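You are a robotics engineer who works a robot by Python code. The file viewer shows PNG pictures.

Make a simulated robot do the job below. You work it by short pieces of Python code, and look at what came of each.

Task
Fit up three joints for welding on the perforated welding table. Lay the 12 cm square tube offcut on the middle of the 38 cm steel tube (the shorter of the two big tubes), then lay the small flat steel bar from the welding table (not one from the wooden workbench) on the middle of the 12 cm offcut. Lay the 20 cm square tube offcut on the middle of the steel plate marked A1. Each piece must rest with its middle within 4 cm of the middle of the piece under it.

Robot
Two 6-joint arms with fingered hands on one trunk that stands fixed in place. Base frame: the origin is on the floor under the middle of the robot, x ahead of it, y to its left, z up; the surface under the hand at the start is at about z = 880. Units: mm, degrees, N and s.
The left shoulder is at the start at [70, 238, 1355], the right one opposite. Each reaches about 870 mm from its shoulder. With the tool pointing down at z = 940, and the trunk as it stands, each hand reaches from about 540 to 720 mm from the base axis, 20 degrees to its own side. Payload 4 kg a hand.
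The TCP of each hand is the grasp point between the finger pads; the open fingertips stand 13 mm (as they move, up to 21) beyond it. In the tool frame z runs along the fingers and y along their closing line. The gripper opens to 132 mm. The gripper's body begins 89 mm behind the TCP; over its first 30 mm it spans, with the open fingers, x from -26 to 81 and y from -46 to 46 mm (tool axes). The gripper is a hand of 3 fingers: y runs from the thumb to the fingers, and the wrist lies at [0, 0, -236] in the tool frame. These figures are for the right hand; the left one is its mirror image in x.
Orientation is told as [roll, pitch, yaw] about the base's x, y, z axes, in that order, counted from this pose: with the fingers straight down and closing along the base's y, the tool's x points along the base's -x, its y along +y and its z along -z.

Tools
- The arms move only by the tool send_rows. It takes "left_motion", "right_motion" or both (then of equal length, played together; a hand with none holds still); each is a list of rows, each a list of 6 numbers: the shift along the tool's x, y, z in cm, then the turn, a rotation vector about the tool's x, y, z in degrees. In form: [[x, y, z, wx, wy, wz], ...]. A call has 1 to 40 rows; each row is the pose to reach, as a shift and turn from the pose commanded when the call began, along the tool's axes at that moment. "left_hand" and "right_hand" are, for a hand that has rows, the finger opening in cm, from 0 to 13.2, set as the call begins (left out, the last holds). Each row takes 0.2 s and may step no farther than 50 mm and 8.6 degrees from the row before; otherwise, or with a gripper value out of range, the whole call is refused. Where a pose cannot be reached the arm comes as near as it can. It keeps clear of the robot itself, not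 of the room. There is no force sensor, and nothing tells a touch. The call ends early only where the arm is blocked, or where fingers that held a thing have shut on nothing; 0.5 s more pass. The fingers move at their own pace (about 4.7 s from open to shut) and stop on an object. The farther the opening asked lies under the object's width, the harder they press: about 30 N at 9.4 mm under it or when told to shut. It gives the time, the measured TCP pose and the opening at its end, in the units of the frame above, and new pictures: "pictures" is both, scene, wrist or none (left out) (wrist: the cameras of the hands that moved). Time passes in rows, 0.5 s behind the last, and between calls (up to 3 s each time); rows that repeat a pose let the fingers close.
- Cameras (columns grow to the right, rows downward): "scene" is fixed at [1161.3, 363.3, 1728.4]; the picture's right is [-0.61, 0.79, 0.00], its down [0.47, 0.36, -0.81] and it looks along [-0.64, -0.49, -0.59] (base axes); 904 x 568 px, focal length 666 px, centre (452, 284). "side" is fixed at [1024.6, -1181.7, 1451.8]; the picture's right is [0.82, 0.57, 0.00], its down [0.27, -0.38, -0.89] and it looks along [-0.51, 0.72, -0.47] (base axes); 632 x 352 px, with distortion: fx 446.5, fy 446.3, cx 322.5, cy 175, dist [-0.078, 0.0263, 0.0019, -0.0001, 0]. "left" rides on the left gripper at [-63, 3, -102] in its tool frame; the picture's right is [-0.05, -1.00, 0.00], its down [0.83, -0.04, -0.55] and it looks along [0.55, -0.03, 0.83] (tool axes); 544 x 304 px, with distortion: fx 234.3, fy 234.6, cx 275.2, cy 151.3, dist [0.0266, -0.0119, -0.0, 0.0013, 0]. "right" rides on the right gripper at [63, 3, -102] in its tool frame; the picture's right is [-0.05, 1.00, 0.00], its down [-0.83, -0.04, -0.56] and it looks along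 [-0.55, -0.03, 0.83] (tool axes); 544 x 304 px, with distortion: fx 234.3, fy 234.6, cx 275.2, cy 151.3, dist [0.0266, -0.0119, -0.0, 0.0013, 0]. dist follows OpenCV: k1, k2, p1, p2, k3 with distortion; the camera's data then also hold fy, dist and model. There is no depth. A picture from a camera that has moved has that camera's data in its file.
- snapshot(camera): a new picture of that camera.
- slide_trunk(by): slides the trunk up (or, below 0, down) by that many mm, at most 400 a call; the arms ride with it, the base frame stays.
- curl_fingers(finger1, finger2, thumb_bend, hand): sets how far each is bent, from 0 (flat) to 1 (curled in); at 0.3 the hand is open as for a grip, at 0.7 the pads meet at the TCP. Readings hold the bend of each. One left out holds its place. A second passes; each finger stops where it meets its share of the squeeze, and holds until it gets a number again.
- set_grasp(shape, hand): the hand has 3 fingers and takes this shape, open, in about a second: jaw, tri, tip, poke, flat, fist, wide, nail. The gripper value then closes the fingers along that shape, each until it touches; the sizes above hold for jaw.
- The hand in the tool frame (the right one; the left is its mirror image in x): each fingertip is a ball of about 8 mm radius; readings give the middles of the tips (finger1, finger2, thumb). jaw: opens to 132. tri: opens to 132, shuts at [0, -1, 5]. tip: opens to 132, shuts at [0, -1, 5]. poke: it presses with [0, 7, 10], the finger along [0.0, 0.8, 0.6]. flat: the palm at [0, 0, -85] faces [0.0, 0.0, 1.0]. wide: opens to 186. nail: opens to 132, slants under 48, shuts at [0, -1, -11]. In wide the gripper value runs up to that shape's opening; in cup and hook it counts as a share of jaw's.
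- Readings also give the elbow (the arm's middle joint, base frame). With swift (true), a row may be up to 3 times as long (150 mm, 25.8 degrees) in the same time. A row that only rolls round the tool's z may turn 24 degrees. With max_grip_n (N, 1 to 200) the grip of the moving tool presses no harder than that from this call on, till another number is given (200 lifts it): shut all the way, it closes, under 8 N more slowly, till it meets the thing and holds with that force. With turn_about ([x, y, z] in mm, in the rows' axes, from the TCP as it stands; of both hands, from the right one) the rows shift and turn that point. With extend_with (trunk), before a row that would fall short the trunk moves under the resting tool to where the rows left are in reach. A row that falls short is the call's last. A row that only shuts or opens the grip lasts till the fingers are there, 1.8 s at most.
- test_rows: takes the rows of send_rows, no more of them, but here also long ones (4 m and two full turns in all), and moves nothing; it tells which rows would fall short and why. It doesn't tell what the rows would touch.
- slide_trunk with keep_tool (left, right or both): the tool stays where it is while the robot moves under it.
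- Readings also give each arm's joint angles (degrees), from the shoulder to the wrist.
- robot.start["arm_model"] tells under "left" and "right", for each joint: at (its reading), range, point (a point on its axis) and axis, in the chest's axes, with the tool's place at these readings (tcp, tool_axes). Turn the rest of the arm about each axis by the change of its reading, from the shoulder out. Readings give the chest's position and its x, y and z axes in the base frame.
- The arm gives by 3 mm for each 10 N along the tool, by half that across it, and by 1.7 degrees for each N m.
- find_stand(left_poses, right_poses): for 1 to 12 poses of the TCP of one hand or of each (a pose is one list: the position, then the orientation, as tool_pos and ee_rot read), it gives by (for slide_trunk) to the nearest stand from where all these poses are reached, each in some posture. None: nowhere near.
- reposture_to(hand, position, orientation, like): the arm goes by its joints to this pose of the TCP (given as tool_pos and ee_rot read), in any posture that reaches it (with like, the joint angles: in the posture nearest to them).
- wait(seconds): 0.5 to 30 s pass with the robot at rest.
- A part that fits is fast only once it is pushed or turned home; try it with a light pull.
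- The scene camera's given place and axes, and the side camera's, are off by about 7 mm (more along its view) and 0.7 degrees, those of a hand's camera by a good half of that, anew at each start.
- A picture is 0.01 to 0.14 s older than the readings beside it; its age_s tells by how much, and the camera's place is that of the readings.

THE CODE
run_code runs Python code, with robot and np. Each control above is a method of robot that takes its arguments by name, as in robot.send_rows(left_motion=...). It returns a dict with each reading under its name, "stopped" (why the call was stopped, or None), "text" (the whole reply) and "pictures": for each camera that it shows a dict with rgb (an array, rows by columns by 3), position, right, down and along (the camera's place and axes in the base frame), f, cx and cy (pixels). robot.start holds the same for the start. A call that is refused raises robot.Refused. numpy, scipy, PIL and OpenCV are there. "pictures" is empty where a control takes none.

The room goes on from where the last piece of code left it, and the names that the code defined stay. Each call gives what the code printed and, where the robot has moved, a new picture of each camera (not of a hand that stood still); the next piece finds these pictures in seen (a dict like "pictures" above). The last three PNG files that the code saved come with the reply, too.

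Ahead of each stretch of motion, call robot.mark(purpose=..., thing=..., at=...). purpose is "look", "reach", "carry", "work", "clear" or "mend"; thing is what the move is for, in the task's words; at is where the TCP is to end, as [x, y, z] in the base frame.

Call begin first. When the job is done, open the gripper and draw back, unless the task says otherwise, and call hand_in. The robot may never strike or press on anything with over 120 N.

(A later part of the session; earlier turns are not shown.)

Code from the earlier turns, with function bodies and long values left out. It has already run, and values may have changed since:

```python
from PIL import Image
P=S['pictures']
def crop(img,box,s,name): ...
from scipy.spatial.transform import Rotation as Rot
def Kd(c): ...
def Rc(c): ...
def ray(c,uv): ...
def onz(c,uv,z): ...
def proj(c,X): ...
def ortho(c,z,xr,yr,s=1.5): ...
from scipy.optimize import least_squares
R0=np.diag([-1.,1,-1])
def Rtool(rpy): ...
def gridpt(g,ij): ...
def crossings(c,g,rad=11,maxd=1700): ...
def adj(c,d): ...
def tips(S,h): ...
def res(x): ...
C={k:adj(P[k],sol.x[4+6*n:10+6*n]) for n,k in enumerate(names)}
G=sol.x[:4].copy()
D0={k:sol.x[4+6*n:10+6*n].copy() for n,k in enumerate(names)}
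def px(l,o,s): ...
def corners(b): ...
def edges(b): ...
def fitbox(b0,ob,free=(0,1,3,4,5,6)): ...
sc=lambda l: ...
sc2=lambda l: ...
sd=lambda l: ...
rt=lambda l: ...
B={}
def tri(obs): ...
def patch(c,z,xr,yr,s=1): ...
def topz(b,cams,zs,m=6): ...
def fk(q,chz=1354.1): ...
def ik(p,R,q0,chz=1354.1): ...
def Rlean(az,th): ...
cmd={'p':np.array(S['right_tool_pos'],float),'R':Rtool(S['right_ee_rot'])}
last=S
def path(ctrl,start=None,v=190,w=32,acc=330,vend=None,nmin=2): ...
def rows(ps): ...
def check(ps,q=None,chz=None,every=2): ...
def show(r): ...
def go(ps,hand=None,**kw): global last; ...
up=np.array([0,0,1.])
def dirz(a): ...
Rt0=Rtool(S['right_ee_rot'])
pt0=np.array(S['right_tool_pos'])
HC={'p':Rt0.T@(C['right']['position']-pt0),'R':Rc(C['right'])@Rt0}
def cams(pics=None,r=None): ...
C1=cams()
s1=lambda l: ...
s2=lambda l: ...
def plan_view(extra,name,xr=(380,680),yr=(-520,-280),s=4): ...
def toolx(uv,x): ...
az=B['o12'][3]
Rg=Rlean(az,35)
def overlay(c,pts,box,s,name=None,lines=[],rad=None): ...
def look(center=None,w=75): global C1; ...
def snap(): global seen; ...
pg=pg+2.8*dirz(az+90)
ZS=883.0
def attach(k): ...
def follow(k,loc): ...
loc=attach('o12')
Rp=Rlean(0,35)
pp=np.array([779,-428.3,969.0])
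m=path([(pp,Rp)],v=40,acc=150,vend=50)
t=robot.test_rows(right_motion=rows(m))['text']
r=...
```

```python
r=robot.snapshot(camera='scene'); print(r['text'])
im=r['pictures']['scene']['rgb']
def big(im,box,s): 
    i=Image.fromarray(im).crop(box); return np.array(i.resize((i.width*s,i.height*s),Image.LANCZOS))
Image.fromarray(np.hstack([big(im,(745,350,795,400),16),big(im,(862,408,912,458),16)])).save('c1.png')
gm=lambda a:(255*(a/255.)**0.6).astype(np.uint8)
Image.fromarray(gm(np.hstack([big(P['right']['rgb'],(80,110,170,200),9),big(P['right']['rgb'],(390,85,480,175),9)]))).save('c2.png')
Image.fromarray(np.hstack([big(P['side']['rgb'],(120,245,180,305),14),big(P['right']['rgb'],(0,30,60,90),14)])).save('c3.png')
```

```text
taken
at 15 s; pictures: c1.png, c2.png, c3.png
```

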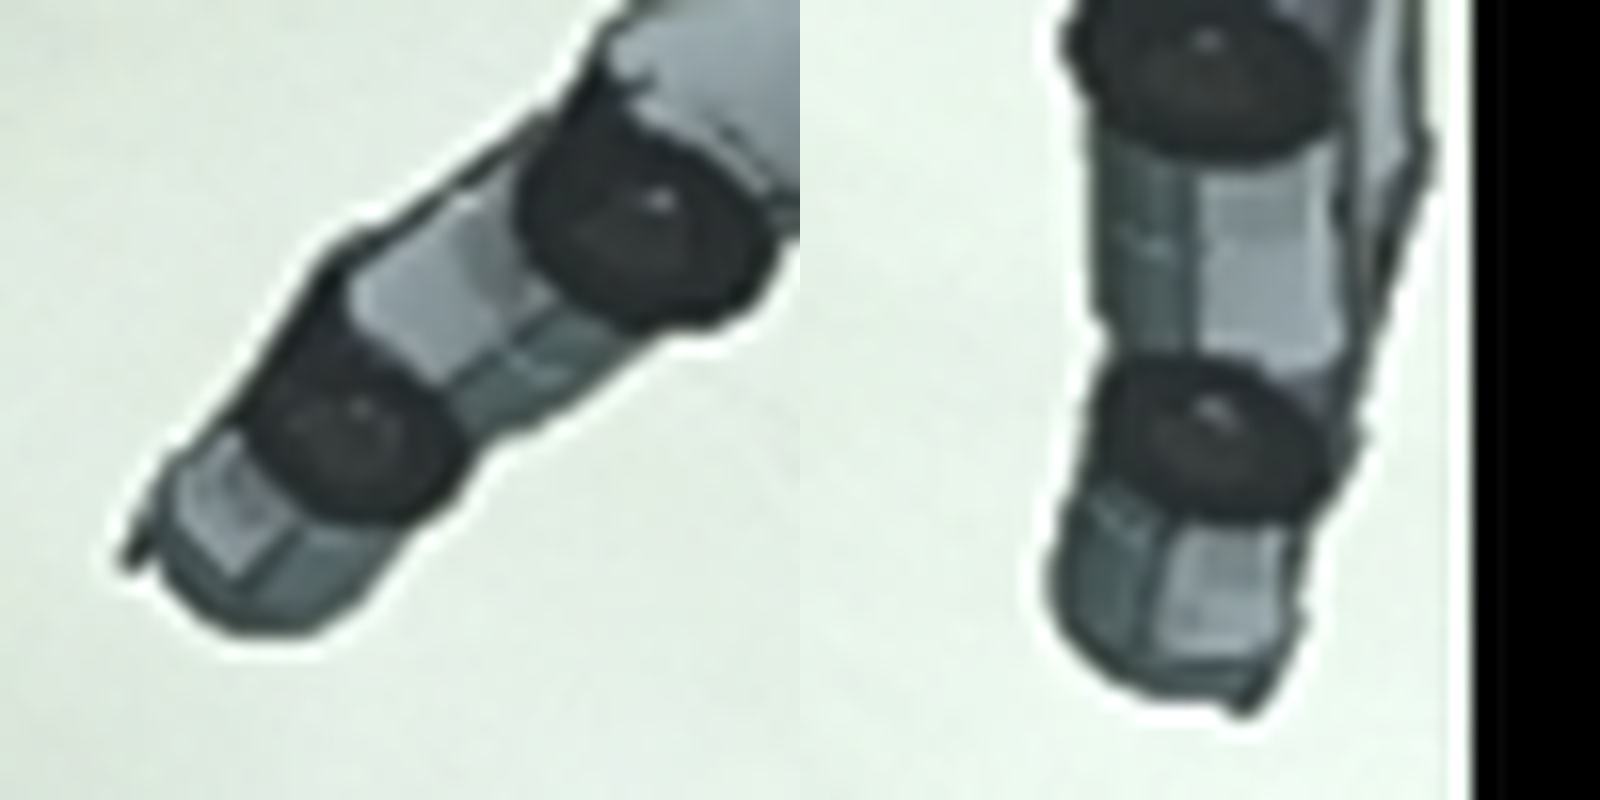

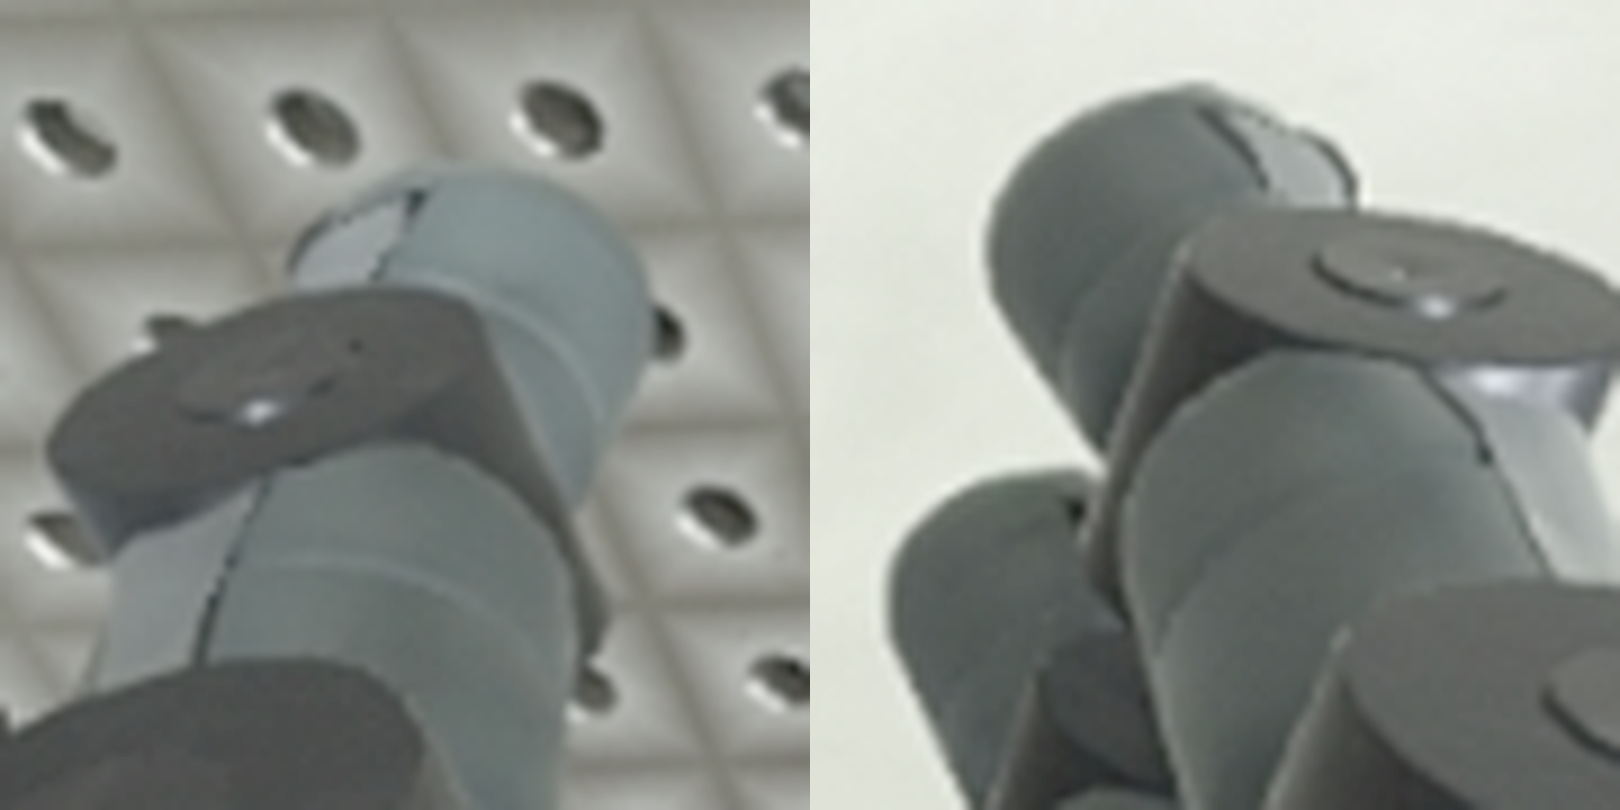

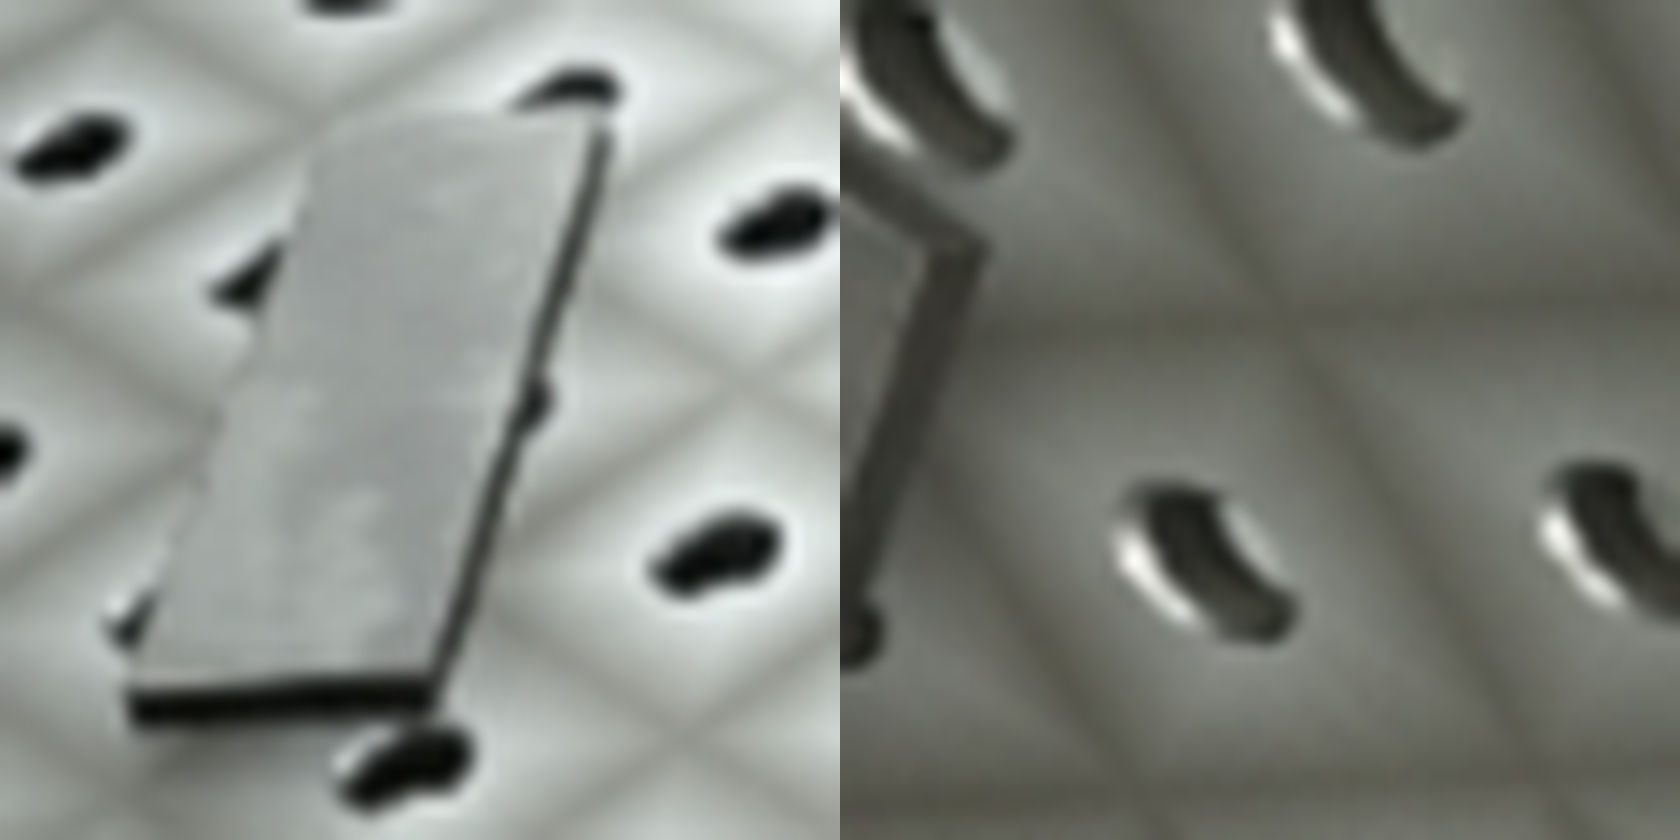

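```python
cs=adj(r['pictures']['scene'],D0['scene']); Rl=Rtool(last['left_ee_rot']); pl=np.array(last['left_tool_pos']); print(pl,last['left_fingertips'])
def lx(uv,x):
    d=Rl.T@ray(cs,uv)[0]; o=Rl.T@(cs['position']-pl); return o+d*(x-o[0])/d[0]
F=lambda u,v:px([(u-800,v)],(862,408),16); Th=lambda u,v:px([(u,v)],(745,350),16)
print('f DIP',lx(F(1212,435),-21),'PIP',lx(F(1205,68),-22.5),'nail',lx(F(1247,715),-12),lx(F(1247,715),-16),'ball',lx(F(1178,595),-12))
print('t DIP',lx(Th(355,440),-9.5),'PIP',lx(Th(650,235),-11),'nail',lx(Th(127,570),0),lx(Th(127,570),-4),'ball',lx(Th(268,528),0))
# silhouettes of 8 mm balls at the read tip places
def sil(c,X,rad):
    d=X-c['position']; d/=np.linalg.norm(d); a=np.cross(d,up); a/=np.linalg.norm(a); b=np.cross(d,a); t=np.linspace(0,2*np.pi,25)
    p=X+rad*(np.cos(t)[:,None]*a+np.sin(t)[:,None]*b); return list(zip(p[:-1],p[1:]))
Ls=sum([sil(cs,X,8) for X in tips(last,'left')],[])
Image.fromarray(np.hstack([overlay(cs,[],(745,350,795,400),16,None,Ls),overlay(cs,[],(862,408,912,458),16,None,Ls)])).save('c1.png')
rr=robot.snapshot(camera='right')['pictures']['right']; print(rr['position'],seen['right']['position'],C1['right']['position'], r.keys())
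```

```text
[ 411.3  361.5 1111.4] [[-12.4, 73.2, 4.9], [12.1, 74.1, 4.7], [-0.4, -74.4, 3.8]]
f DIP [-21.    71.56 -19.89] PIP [-22.5   59.94 -52.09] nail [-12.    83.24  11.  ] [-16.    82.75   7.58] ball [-12.    75.75   3.01]
t DIP [ -9.5  -69.86 -18.1 ] PIP [-11.   -55.8  -49.95] nail [  0.   -82.97  12.13] [ -4.   -82.56   8.76] ball [  0.   -74.26   1.85]
[ 669.3 -425.2 1017.4] [ 669.3 -425.2 1017.4] [ 669.46 -423.65 1020.13] dict_keys(['stopped', 'text', 'taken', 'pictures'])
at 15 s; pictures: c1.png
```

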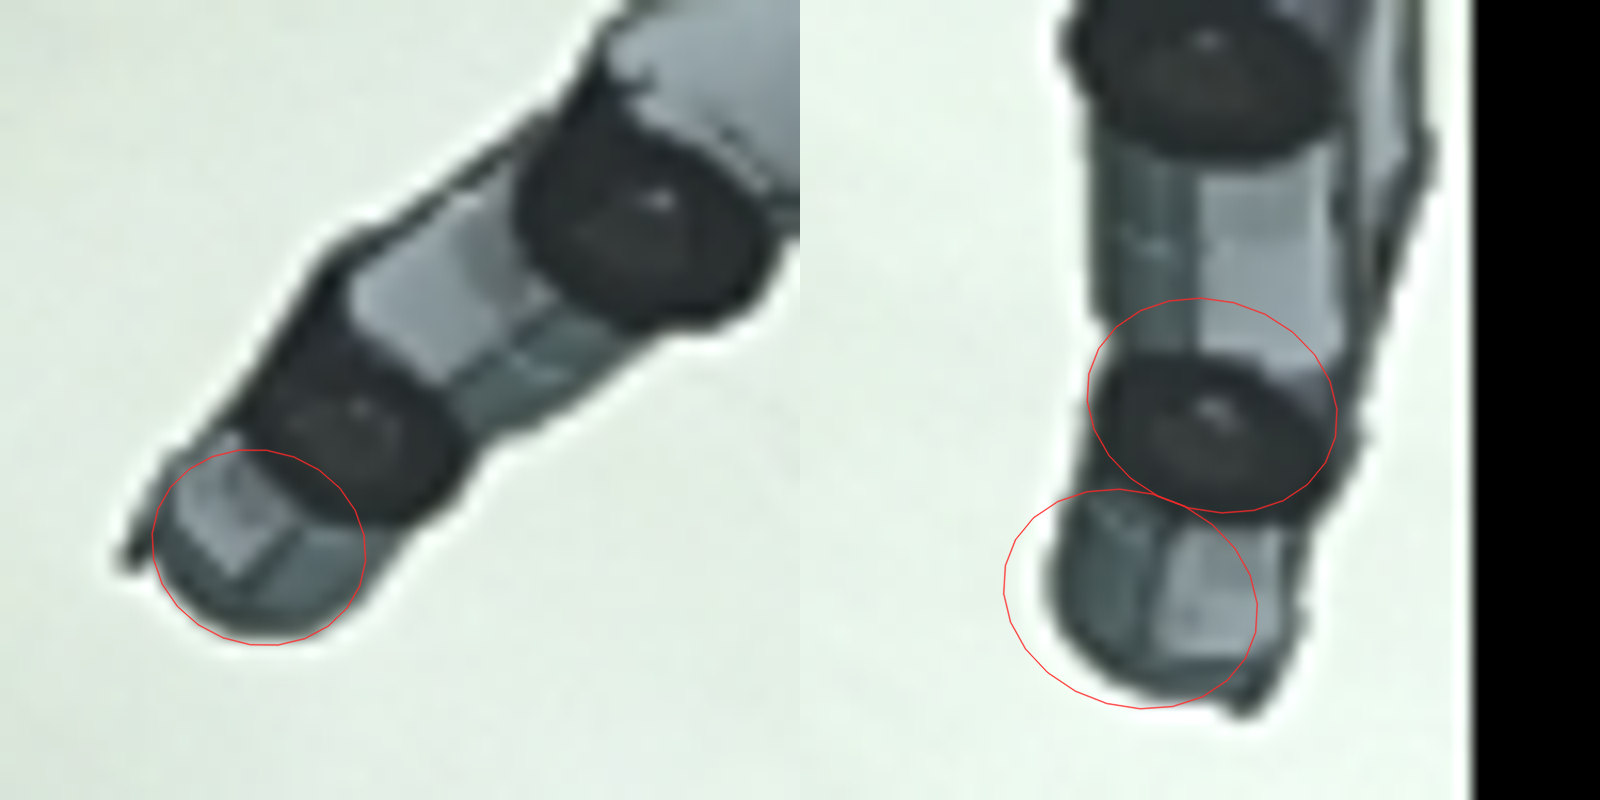

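```python
F1=np.array([12,27.1,5.]); TH=np.array([0,-28.1,4.]); MID=(F1+TH)/2
def Rpinch(az,th,eps=1.0):
    p=(F1-TH)/np.linalg.norm(F1-TH); a=np.cross(p,[0,1,0]); Rc_=Rot.from_rotvec(a/np.linalg.norm(a)*np.arccos(p[1])).as_matrix()
    return Rot.from_rotvec(-np.radians(eps)*dirz(az)).as_matrix()@Rlean(az,th)@Rc_
azb=B['bar'][3]-180; Rb=Rpinch(azb,38); pb=np.r_[B['bar'][:2],890.3]-Rb@MID
print(pb,pb+Rb@F1,pb+Rb@TH,pb+Rb@[-12,27,5],pb+Rb@[81,3,-89])
w1=(pp+52*up-15*dirz(0),Rp)
m3=path([w1,(np.array([600,-540,1022.]),Rlean(-15,36)),(pb+75*up+np.array([35,35,0]),Rb),(pb+28*up,Rb)],v=210,vend=180)
q=check(m3); print(robot.test_rows(right_motion=rows(m3))['text'])
Rb2=Rpinch(0,38); pb2=np.array([780,-428.5,890.3+985-ZS])-Rb2@MID
m4=path([(pb+40*up,Rb),(np.array([570,-590,1015.]),Rpinch(-18,38)),(pb2+40*up-20*dirz(20),Rb2),(pb2,Rb2)],start=(pb,Rb),v=150,acc=200,vend=150)
q=check(m4,q); print(robot.test_rows(right_motion=rows(m3[1::2]+[(pb,Rb)]+m4))['text'])
```

```text
[ 365.31 -835.44  897.53] [ 385.64 -814.7   889.81] [ 343.51 -852.33  890.79] [ 394.27 -831.78  904.28] [ 301.53 -735.64  919.04]
0 [ 776. -429.  976.] [  56.   18.    0.   31. -159.   55.   71.] 0.0 elbow [ 340. -338. 1210.] R 629.0
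2 [ 743. -445. 1010.] [  45.   22.    0.   54. -157.   67.   78.] 0.0 elbow [ 302. -360. 1168.] R 593.0
4 [ 677. -488. 1022.] [  32.   32.    0.   74. -151.   73.   89.] 0.0 elbow [ 239. -408. 1140.] R 543.0
6 [ 616. -539. 1018.] [  19.   44.    0.   85. -143.   70.  102.] 0.0 elbow [ 173. -462. 1148.] R 510.0
8 [ 561. -596. 1010.] [   5.   59.    0.   89. -136.   60.  117.] 0.0 elbow [ 114. -512. 1192.] R 496.0
10 [ 510. -658. 1000.] [ -13.   75.    0.   88. -128.   45.  135.] 0.0 elbow [  81. -547. 1267.] R 499.0
12 [ 462. -720.  986.] [ -33.   90.    0.   82. -122.   28.  155.] 6.7 elbow [  95. -558. 1338.] R 520.0
13 [ 437. -751.  977.] [ -36.   90.    0.   77. -120.   25.  156.] 9.7 elbow [  94. -558. 1337.] R 535.0
14 [ 415. -778.  966.] [ -40.   90.    0.   73. -116.   21.  156.] 8.7 elbow [  93. -558. 1336.] R 548.0
15 [ 397. -800.  955.] [ -43.   90.    0.   69. -112.   18.  155.] 4.5 elbow [  92. -558. 1334.] R 557.0
16 [ 383. -816.  945.] [ -40.   86.    0.   67. -110.   19.  148.] 0.0 elbow [  78. -557. 1317.] R 565.0
18 [ 368. -833.  928.] [ -29.   77.    0.   61. -108.   23.  134.] 0.0 elbow [  61. -549. 1276.] R 579.0
19 [ 365. -835.  926.] [ -28.   76.    0.   60. -108.   23.  132.] 0.0 elbow [  60. -548. 1271.] R 581.0
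right hand would fall short: row 12, 13, 14, 15, 16, 17, 18, 19, 20 (row 12: the arm can't take that pose from this posture; short by 11.0 mm and 1.0 degrees; another posture of the arm reaches the last pose; with extend_with the robot looks for a place from which the rows are in reach)
right fingertips at the last pose, as now bent (base frame): [[387.0, -813.0, 919.0], [396.0, -830.0, 933.0], [340.0, -854.0, 919.0]]
0 [ 366. -835.  903.] [ -19.   69.    0.   56. -112.   26.  125.] 0.0 elbow [  61. -537. 1237.] R 591.0
2 [ 381. -817.  929.] [ -29.   77.    0.   64. -111.   23.  136.] 0.0 elbow [  62. -550. 1279.] R 572.0
4 [ 415. -776.  953.] [ -43.   90.    0.   72. -114.   17.  154.] 3.2 elbow [  92. -558. 1334.] R 549.0
5 [ 433. -754.  962.] [ -40.   90.    0.   75. -116.   19.  154.] 5.2 elbow [  93. -558. 1336.] R 540.0
6 [ 452. -732.  970.] [ -37.   90.    0.   79. -118.   22.  154.] 4.5 elbow [  94. -558. 1337.] R 530.0
7 [ 470. -710.  977.] [ -35.   90.    0.   82. -120.   24.  153.] 1.6 elbow [  95. -558. 1338.] R 520.0
8 [ 489. -688.  984.] [ -23.   82.    0.   84. -122.   33.  143.] 0.0 elbow [  79. -554. 1300.] R 512.0
10 [ 527. -644.  997.] [  -7.   69.    0.   86. -128.   47.  131.] 0.0 elbow [  86. -537. 1239.] R 505.0
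12 [ 568. -602. 1008.] [   6.   58.    0.   86. -133.   57.  121.] 0.0 elbow [ 116. -511. 1191.] R 506.0
14 [ 610. -562. 1018.] [  16.   48.    0.   84. -139.   64.  112.] 0.0 elbow [ 159. -477. 1158.] R 514.0
16 [ 655. -523. 1026.] [  26.   39.    0.   78. -145.   69.  104.] 0.0 elbow [ 207. -439. 1144.] R 531.0
18 [ 701. -486. 1030.] [  35.   31.    0.   70. -151.   69.   97.] 0.0 elbow [ 255. -401. 1148.] R 557.0
20 [ 746. -452. 1026.] [  45.   24.    0.   57. -155.   66.   90.] 0.0 elbow [ 297. -367. 1167.] R 588.0
22 [ 774. -433. 1010.] [  51.   20.    0.   44. -157.   60.   85.] 0.0 elbow [ 324. -348. 1189.] R 612.0
24 [ 782. -429. 1000.] [  54.   19.    0.   38. -157.   56.   83.] 0.0 elbow [ 332. -342. 1199.] R 621.0
right hand would fall short: row 6, 7, 8, 9, 10, 11, 12, 13, 14, 15, 16, 17, 18, 19 (row 6: the arm can't take that pose from this posture; short by 14.0 mm and 2.0 degrees; another posture of the arm reaches the last pose; with extend_with the robot looks for a place from which the rows are in reach)
right fingertips at the last pose, as now bent (base frame): [[779.0, -398.0, 993.0], [798.0, -403.0, 1008.0], [778.0, -460.0, 994.0]]
at 15 s; pictures: scene, side
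```

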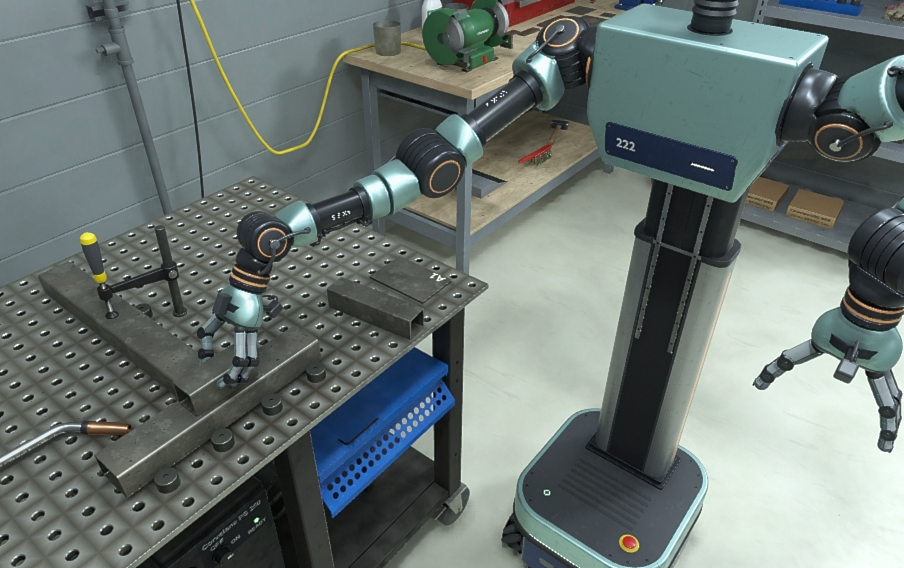

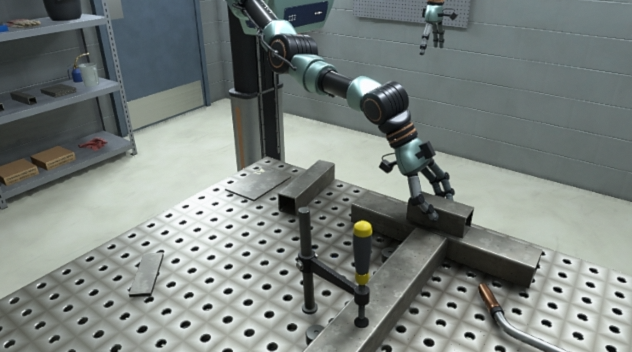

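```python
THB=36
Rb=Rpinch(azb,THB); pb=np.r_[B['bar'][:2],890.3]-Rb@MID
Rb2=Rpinch(0,THB); pb2=np.array([780,-428.5,890.3+985-ZS])-Rb2@MID
w1=(pp+62*up-12*dirz(0),Rp)
m3=path([w1,(np.array([660,-490,1030.]),Rlean(-6,35)),(np.array([490,-720,945.]),Rpinch(-33,THB)),(pb+28*up,Rb)],v=210,vend=180)
q=check(m3,every=1); print(robot.test_rows(right_motion=rows(m3))['text'])
for p,R in m3[:7]: print((p+np.array([[12,38,5],[0,-39,4]])@R.T).round(0).tolist())
m4=path([(pb+30*up,Rb),(np.array([490,-710,945.]),Rpinch(-33,THB)),(np.array([640,-520,1030.]),Rpinch(-10,THB)),(pb2+38*up-15*dirz(20),Rb2),(pb2,Rb2)],start=(pb,Rb),v=150,acc=200,vend=150)
q=check(m4,q); print(robot.test_rows(right_motion=rows(m3[1::2]+[(pb,Rb)]+m4))['text'])
```

```text
0 [ 777. -428.  977.] [  57.   18.    0.   30. -159.   54.   70.] 0.0 elbow [ 341. -338. 1212.] R 630.0
1 [ 771. -430.  996.] [  53.   19.    0.   39. -159.   60.   73.] 0.0 elbow [ 330. -343. 1197.] R 619.0
2 [ 751. -439. 1020.] [  48.   22.    0.   52. -158.   68.   77.] 0.0 elbow [ 311. -356. 1177.] R 597.0
3 [ 717. -457. 1030.] [  41.   26.    0.   65. -154.   73.   81.] 0.0 elbow [ 281. -379. 1156.] R 569.0
4 [ 685. -480. 1028.] [  34.   31.    0.   73. -150.   74.   86.] 0.0 elbow [ 248. -404. 1144.] R 548.0
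5 [ 656. -507. 1021.] [  28.   37.    0.   77. -147.   72.   92.] 0.0 elbow [ 218. -429. 1142.] R 534.0
6 [ 629. -536. 1012.] [  22.   42.    0.   80. -143.   69.   97.] 0.0 elbow [ 188. -452. 1146.] R 526.0
7 [ 604. -567. 1001.] [  17.   47.    0.   81. -140.   65.  103.] 0.0 elbow [ 162. -473. 1155.] R 522.0
8 [ 581. -597.  990.] [  12.   52.    0.   81. -136.   61.  108.] 0.0 elbow [ 139. -491. 1168.] R 523.0
9 [ 557. -628.  979.] [   6.   57.    0.   80. -134.   56.  114.] 0.0 elbow [ 120. -505. 1183.] R 526.0
10 [ 533. -659.  969.] [   1.   61.    0.   78. -131.   51.  118.] 0.0 elbow [ 104. -517. 1199.] R 531.0
11 [ 508. -689.  960.] [  -4.   65.    0.   76. -128.   46.  123.] 0.0 elbow [  91. -527. 1216.] R 537.0
12 [ 482. -718.  951.] [  -9.   68.    0.   74. -124.   41.  127.] 0.0 elbow [  81. -535. 1232.] R 544.0
13 [ 455. -748.  944.] [ -14.   71.    0.   71. -120.   37.  129.] 0.0 elbow [  74. -541. 1247.] R 552.0
14 [ 429. -774.  937.] [ -19.   73.    0.   68. -116.   33.  131.] 0.0 elbow [  69. -545. 1258.] R 561.0
15 [ 407. -796.  933.] [ -22.   75.    0.   65. -113.   30.  131.] 0.0 elbow [  67. -546. 1264.] R 569.0
16 [ 390. -813.  930.] [ -23.   75.    0.   62. -110.   29.  129.] 0.0 elbow [  65. -547. 1266.] R 576.0
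17 [ 377. -825.  927.] [ -24.   75.    0.   60. -107.   28.  128.] 0.0 elbow [  64. -547. 1267.] R 581.0
18 [ 369. -833.  926.] [ -24.   75.    0.   59. -106.   27.  127.] 0.0 elbow [  63. -547. 1266.] R 584.0
19 [ 365. -836.  925.] [ -24.   75.    0.   58. -105.   27.  126.] 0.0 elbow [  63. -547. 1266.] R 585.0
every row is in reach
right fingertips at the last pose, as now bent (base frame): [[387.0, -813.0, 918.0], [396.0, -831.0, 932.0], [340.0, -854.0, 919.0]]
[[770.0, -390.0, 966.0], [780.0, -467.0, 974.0]]
[[764.0, -392.0, 985.0], [773.0, -469.0, 993.0]]
[[745.0, -401.0, 1009.0], [753.0, -478.0, 1017.0]]
[[712.0, -419.0, 1019.0], [718.0, -496.0, 1027.0]]
[[681.0, -441.0, 1017.0], [683.0, -519.0, 1024.0]]
[[655.0, -469.0, 1010.0], [652.0, -546.0, 1017.0]]
[[632.0, -498.0, 1002.0], [622.0, -575.0, 1007.0]]
0 [ 366. -835.  903.] [ -16.   69.    0.   54. -110.   29.  121.] 0.0 elbow [  66. -536. 1234.] R 594.0
2 [ 385. -816.  924.] [ -22.   74.    0.   61. -110.   29.  129.] 0.0 elbow [  64. -545. 1261.] R 578.0
4 [ 426. -775.  936.] [ -20.   74.    0.   68. -117.   32.  133.] 0.0 elbow [  68. -545. 1260.] R 560.0
6 [ 466. -732.  944.] [ -12.   70.    0.   73. -123.   39.  131.] 0.0 elbow [  76. -538. 1239.] R 547.0
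8 [ 505. -689.  958.] [  -5.   65.    0.   77. -128.   46.  127.] 0.0 elbow [  88. -528. 1217.] R 535.0
10 [ 541. -645.  975.] [   3.   60.    0.   80. -132.   53.  122.] 0.0 elbow [ 107. -514. 1194.] R 526.0
12 [ 576. -601.  994.] [  10.   53.    0.   82. -136.   60.  117.] 0.0 elbow [ 134. -495. 1173.] R 520.0
14 [ 614. -558. 1011.] [  19.   46.    0.   81. -141.   67.  110.] 0.0 elbow [ 170. -468. 1154.] R 521.0
16 [ 654. -517. 1025.] [  28.   38.    0.   78. -146.   71.  103.] 0.0 elbow [ 214. -434. 1145.] R 533.0
18 [ 700. -480. 1033.] [  37.   30.    0.   69. -152.   72.   96.] 0.0 elbow [ 262. -397. 1151.] R 558.0
20 [ 748. -448. 1030.] [  47.   23.    0.   55. -156.   68.   89.] 0.0 elbow [ 306. -364. 1175.] R 593.0
22 [ 776. -432. 1011.] [  54.   20.    0.   40. -158.   61.   85.] 0.0 elbow [ 332. -345. 1201.] R 618.0
24 [ 782. -429.  999.] [  56.   19.    0.   34. -159.   57.   83.] 0.0 elbow [ 340. -340. 1211.] R 626.0
every row is in reach
right fingertips at the last pose, as now bent (base frame): [[779.0, -398.0, 993.0], [798.0, -403.0, 1007.0], [778.0, -460.0, 994.0]]
at 15 s; pictures: scene, side
```

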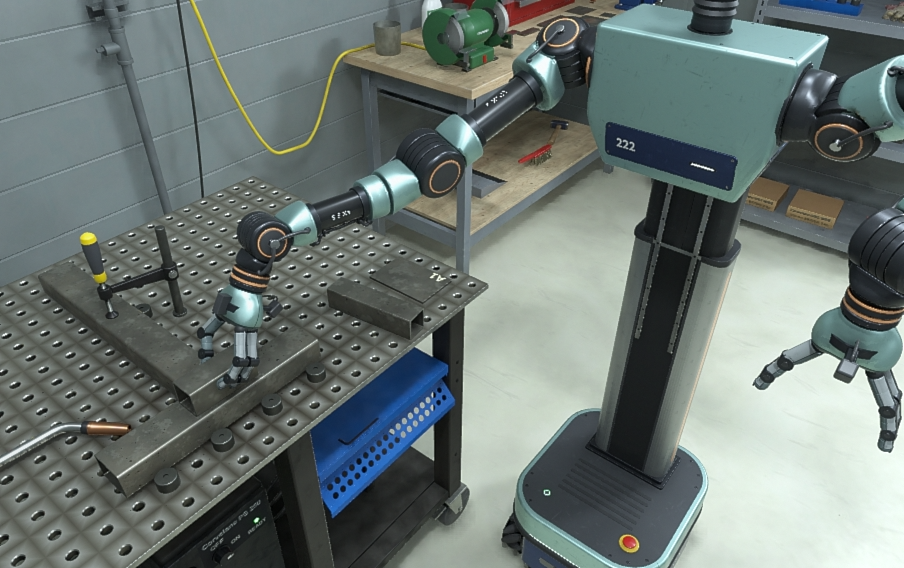

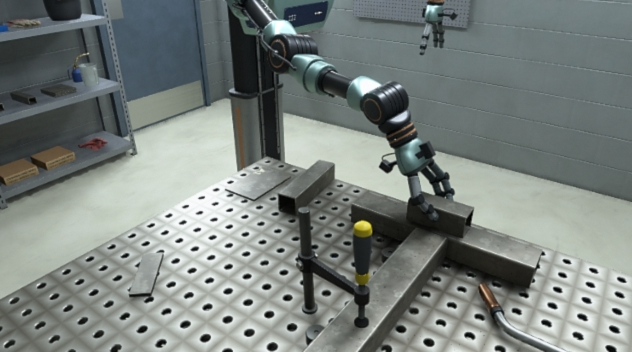

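```python
m3=path([(pp+35*up-8*dirz(0),Rp),(pp+68*up-35*dirz(0),Rp),(np.array([650,-500,1028.]),Rlean(-7,35)),(np.array([490,-720,945.]),Rpinch(-33,THB)),(pb+28*up,Rb)],v=210,acc=260,vend=180)
t=robot.test_rows(right_motion=rows(m3))['text']; print(t); assert 'every row' in t
robot.mark(purpose="clear",thing="12 cm square tube offcut",at=pp.round(1).tolist())
r=go([(pp,Rp)],hand=6.0)
assert r['right_gripper_width']>56
robot.mark(purpose="reach",thing="small flat steel bar",at=pb.round(1).tolist())
r=go(m3)
B['o12'][2]=936.8
snap(); look()
```

```text
every row is in reach
right fingertips at the last pose, as now bent (base frame): [[387.0, -813.0, 918.0], [396.0, -831.0, 932.0], [340.0, -854.0, 919.0]]
stopped None clock 15.7 chest z 1354.5
tool_pos [776.6, -428.2, 969.3]
ee_rot [0.0, -34.8, 0.0]
gripper_width 59.9
bend [0.52, 0.52, 0.52]
fingertips [[12.1, 38.0, 4.9], [-12.7, 37.6, 4.7], [0.3, -38.2, 4.3]]
joint angles [55.7, 18.3, 0.0, 30.6, -158.8, 54.3, 70.6]
elbow [336.4, -336.6, 1207.8]
err [-2.4  0.1  0.3] [0.  0.2 0. ]
stopped None clock 20.9 chest z 1354.7
tool_pos [362.3, -836.7, 924.8]
ee_rot [8.4, -35.3, -62.5]
gripper_width 59.9
bend [0.52, 0.52, 0.52]
fingertips [[12.1, 38.0, 4.9], [-12.7, 37.6, 4.7], [0.3, -38.2, 4.3]]
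joint angles [-27.8, 76.4, 0.0, 59.2, -104.2, 25.0, 128.7]
elbow [61.0, -549.4, 1276.4]
err [-3.17 -1.07 -0.66] [-0.16  0.09 -0.05]
at 21 s; pictures: scene, right, side, c1.png, c2.png, c3.png
```

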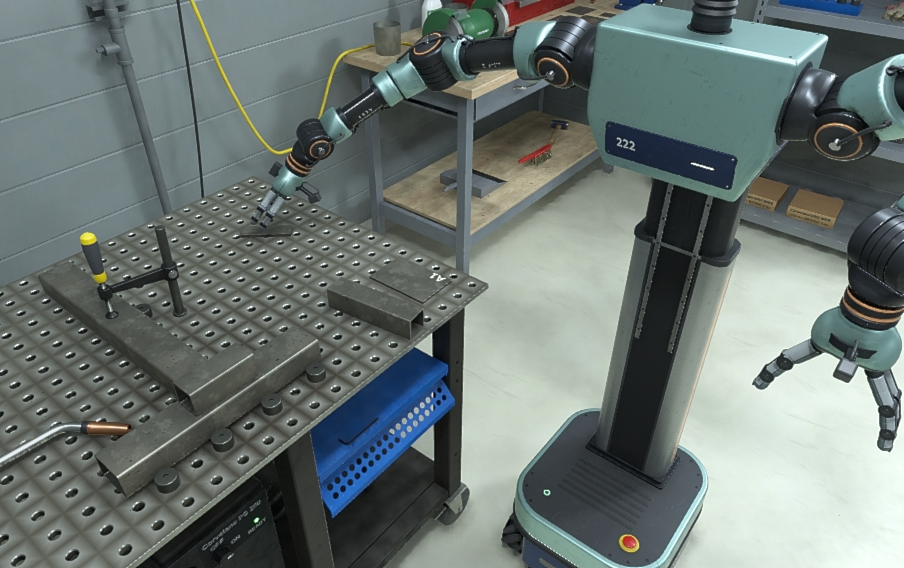

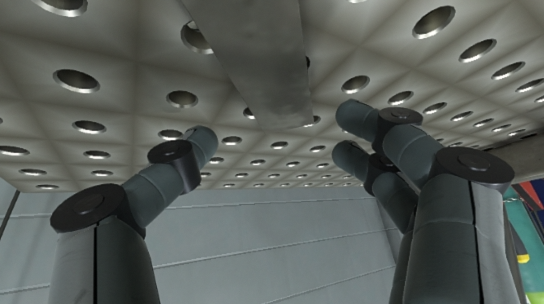

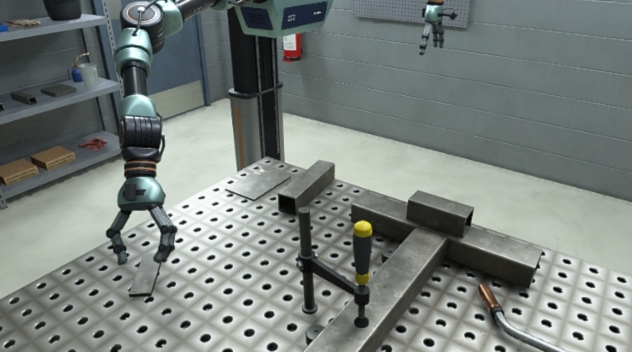

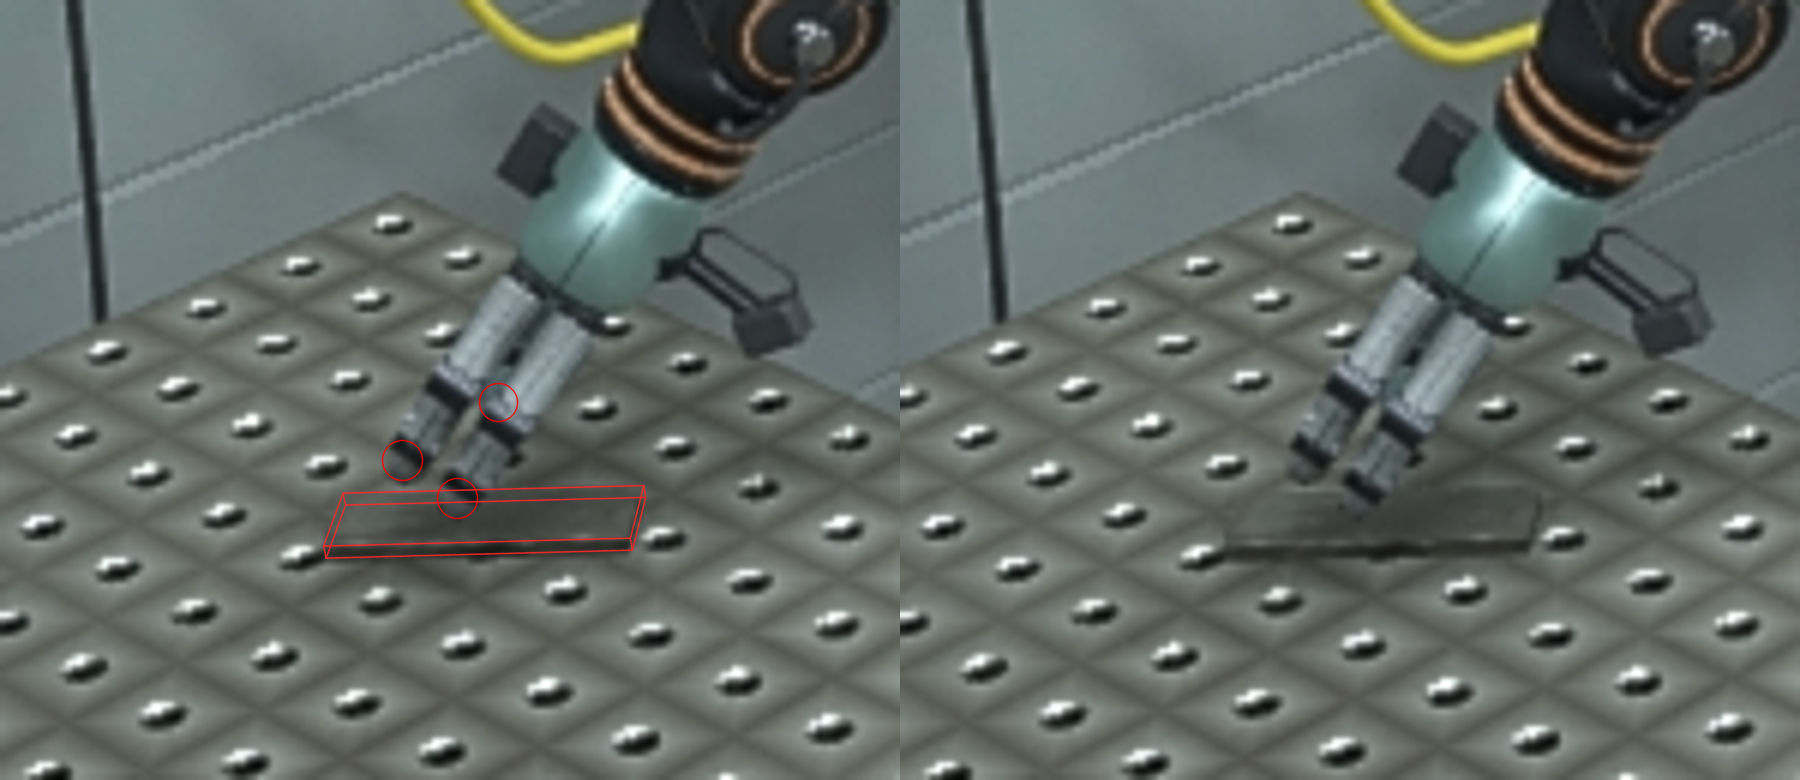

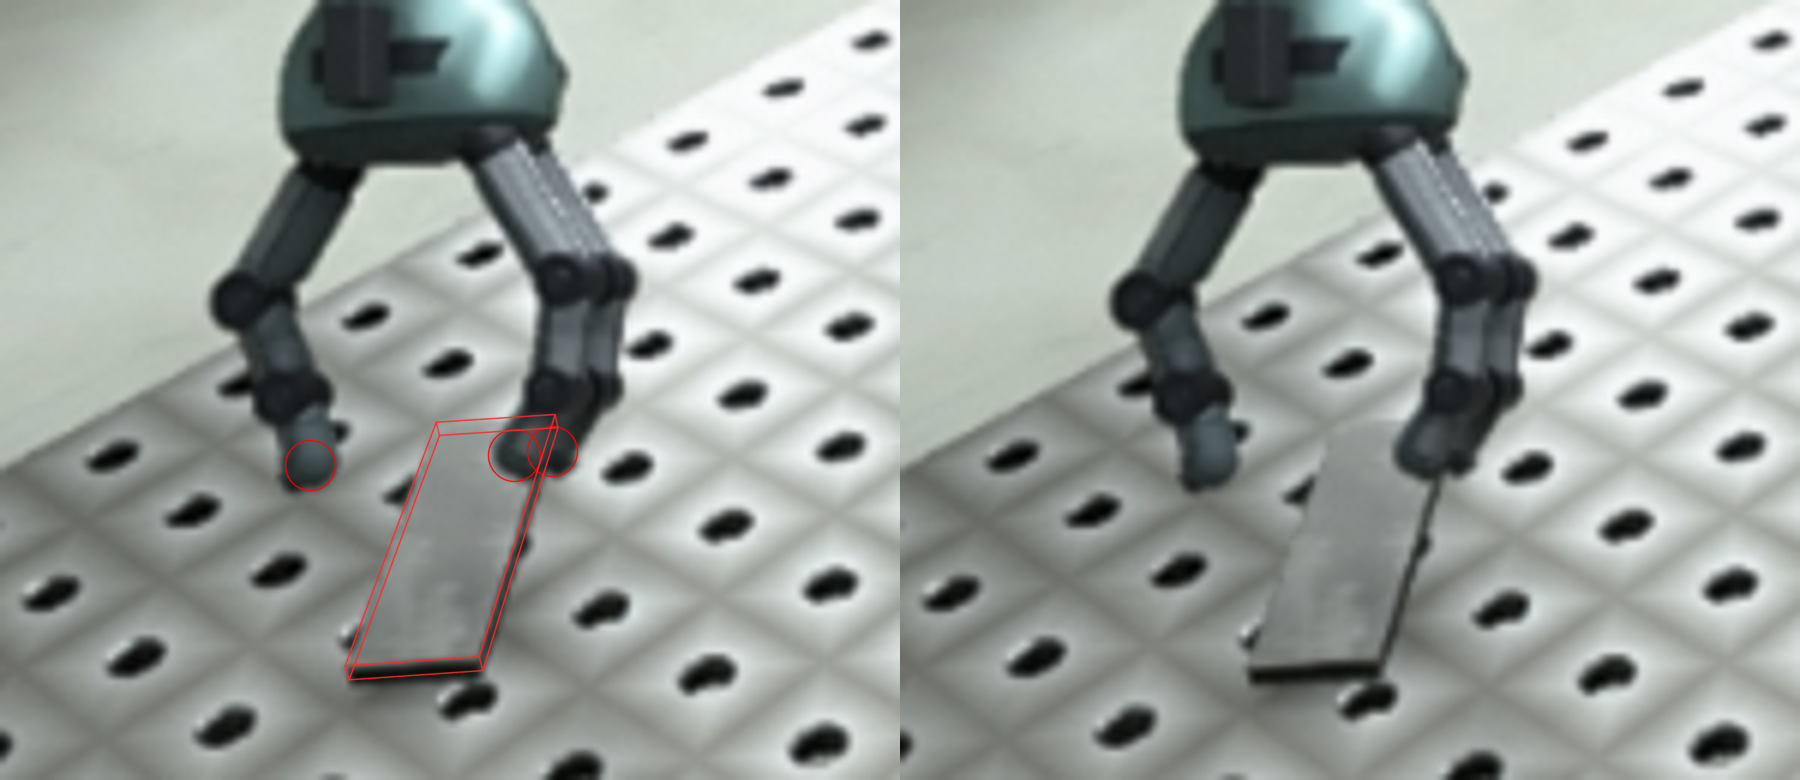

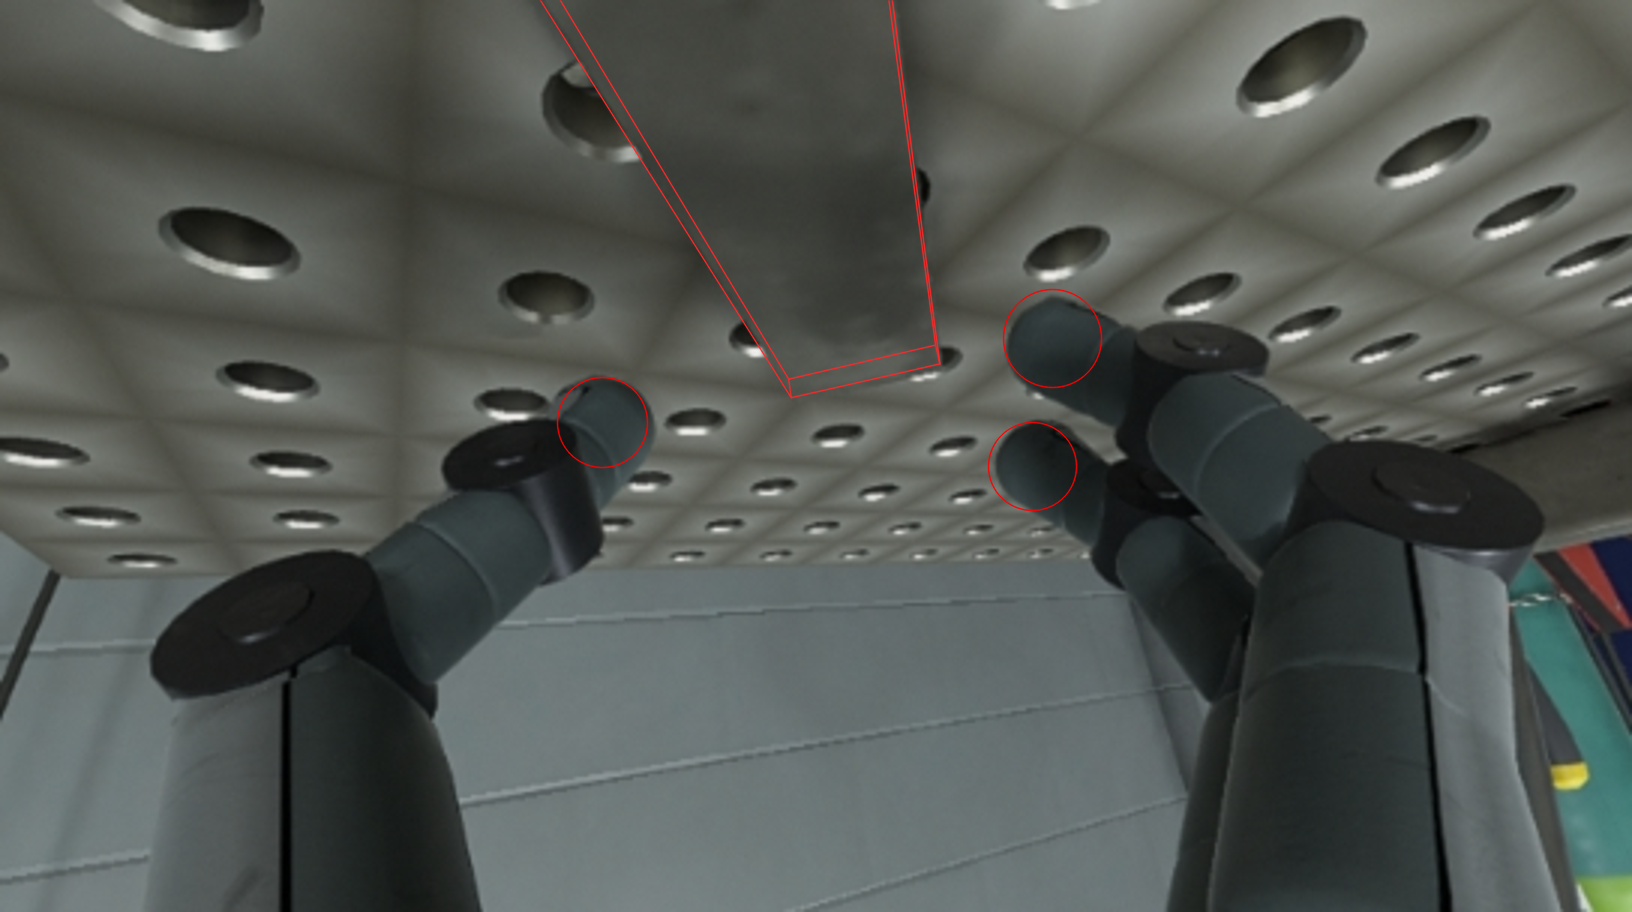

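```python
HG={'p':Rt0.T@(P['right']['position']-pt0),'R':Rc(P['right'])@Rt0}
def toolfrom(c,H):
    U,_,Vt=np.linalg.svd(Rc(c).T@H['R']); R=U@Vt; return np.array(c['position'])-R@H['p'],R
def rpy(R): return Rot.from_matrix(R@R0.T).as_euler('xyz',degrees=True)
def gridfit(c,maxd=330):
    o=crossings(c,G,rad=7,maxd=maxd)
    s=least_squares(lambda d:np.r_[((proj(adj(c,d),gridpt(G,o[:,:2]))-o[:,2:])/0.4).ravel(),d[:3]/3,d[3:]/0.5],np.zeros(6),loss='soft_l1')
    print(len(o),'crossings; corr',s.x,'res',np.median(np.abs(s.fun))*0.4); return adj(c,s.x)
def settled():
    snap(); p,R=toolfrom(seen['right'],HG); print('settled',p,rpy(R),'err',p-cmd['p'])
    last['right_tool_pos']=p; last['right_ee_rot']=rpy(R)
p,R=toolfrom(seen['right'],HG); print(p,rpy(R),cmd['p'],rpy(cmd['R']))
last=dict(last); settled(); C1=cams(); cf=gridfit(C1['right']); p,R=toolfrom(cf,HC); print('by grid',p,rpy(R))
print('bar top',topz(B['bar'],[C['side'],C['scene']],np.arange(884,892,.25)))
print('o12 top',topz(B['o12'],[C1['scene'],C1['side']],np.arange(978,992,.25)))
e=onz(cf,rt([(793,392),(941,362),(537,0),(897,0),(640,160),(918,180)]),888.5); print((e-np.r_[B['bar'][:2],0])@np.array([dirz(azb),dirz(azb+90)]).T)
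look(np.r_[B['o12'][:2],960]); overlay(cf,[],(0,0,544,304),3,'c3.png',edges(B['bar']));
```

```text
[ 362.66 -834.1   923.65] [  8.3  -35.42 -62.36] [ 365.47 -835.63  925.46] [  8.59 -35.2  -62.56]
settled [ 362.66 -834.1   923.65] [  8.3  -35.42 -62.36] err [-2.81  1.53 -1.8 ]
19 crossings; corr [-1.54 -1.37  0.17  0.04  0.01 -0.11] res 0.07953375730524215
by grid [ 360.94 -835.56  923.75] [  8.32 -35.38 -62.48]
bar top (np.float64(888.5), np.float64(0.9391992035048067))
o12 top (np.float64(986.5), np.float64(0.7329621861290597))
[[ 53.75 -18.68]
 [ 55.73  20.04]
 [-56.86 -20.2 ]
 [-43.77  20.25]
 [-31.26 -20.03]
 [-11.65  20.07]]
at 21 s; pictures: c1.png, c2.png, c3.png
```

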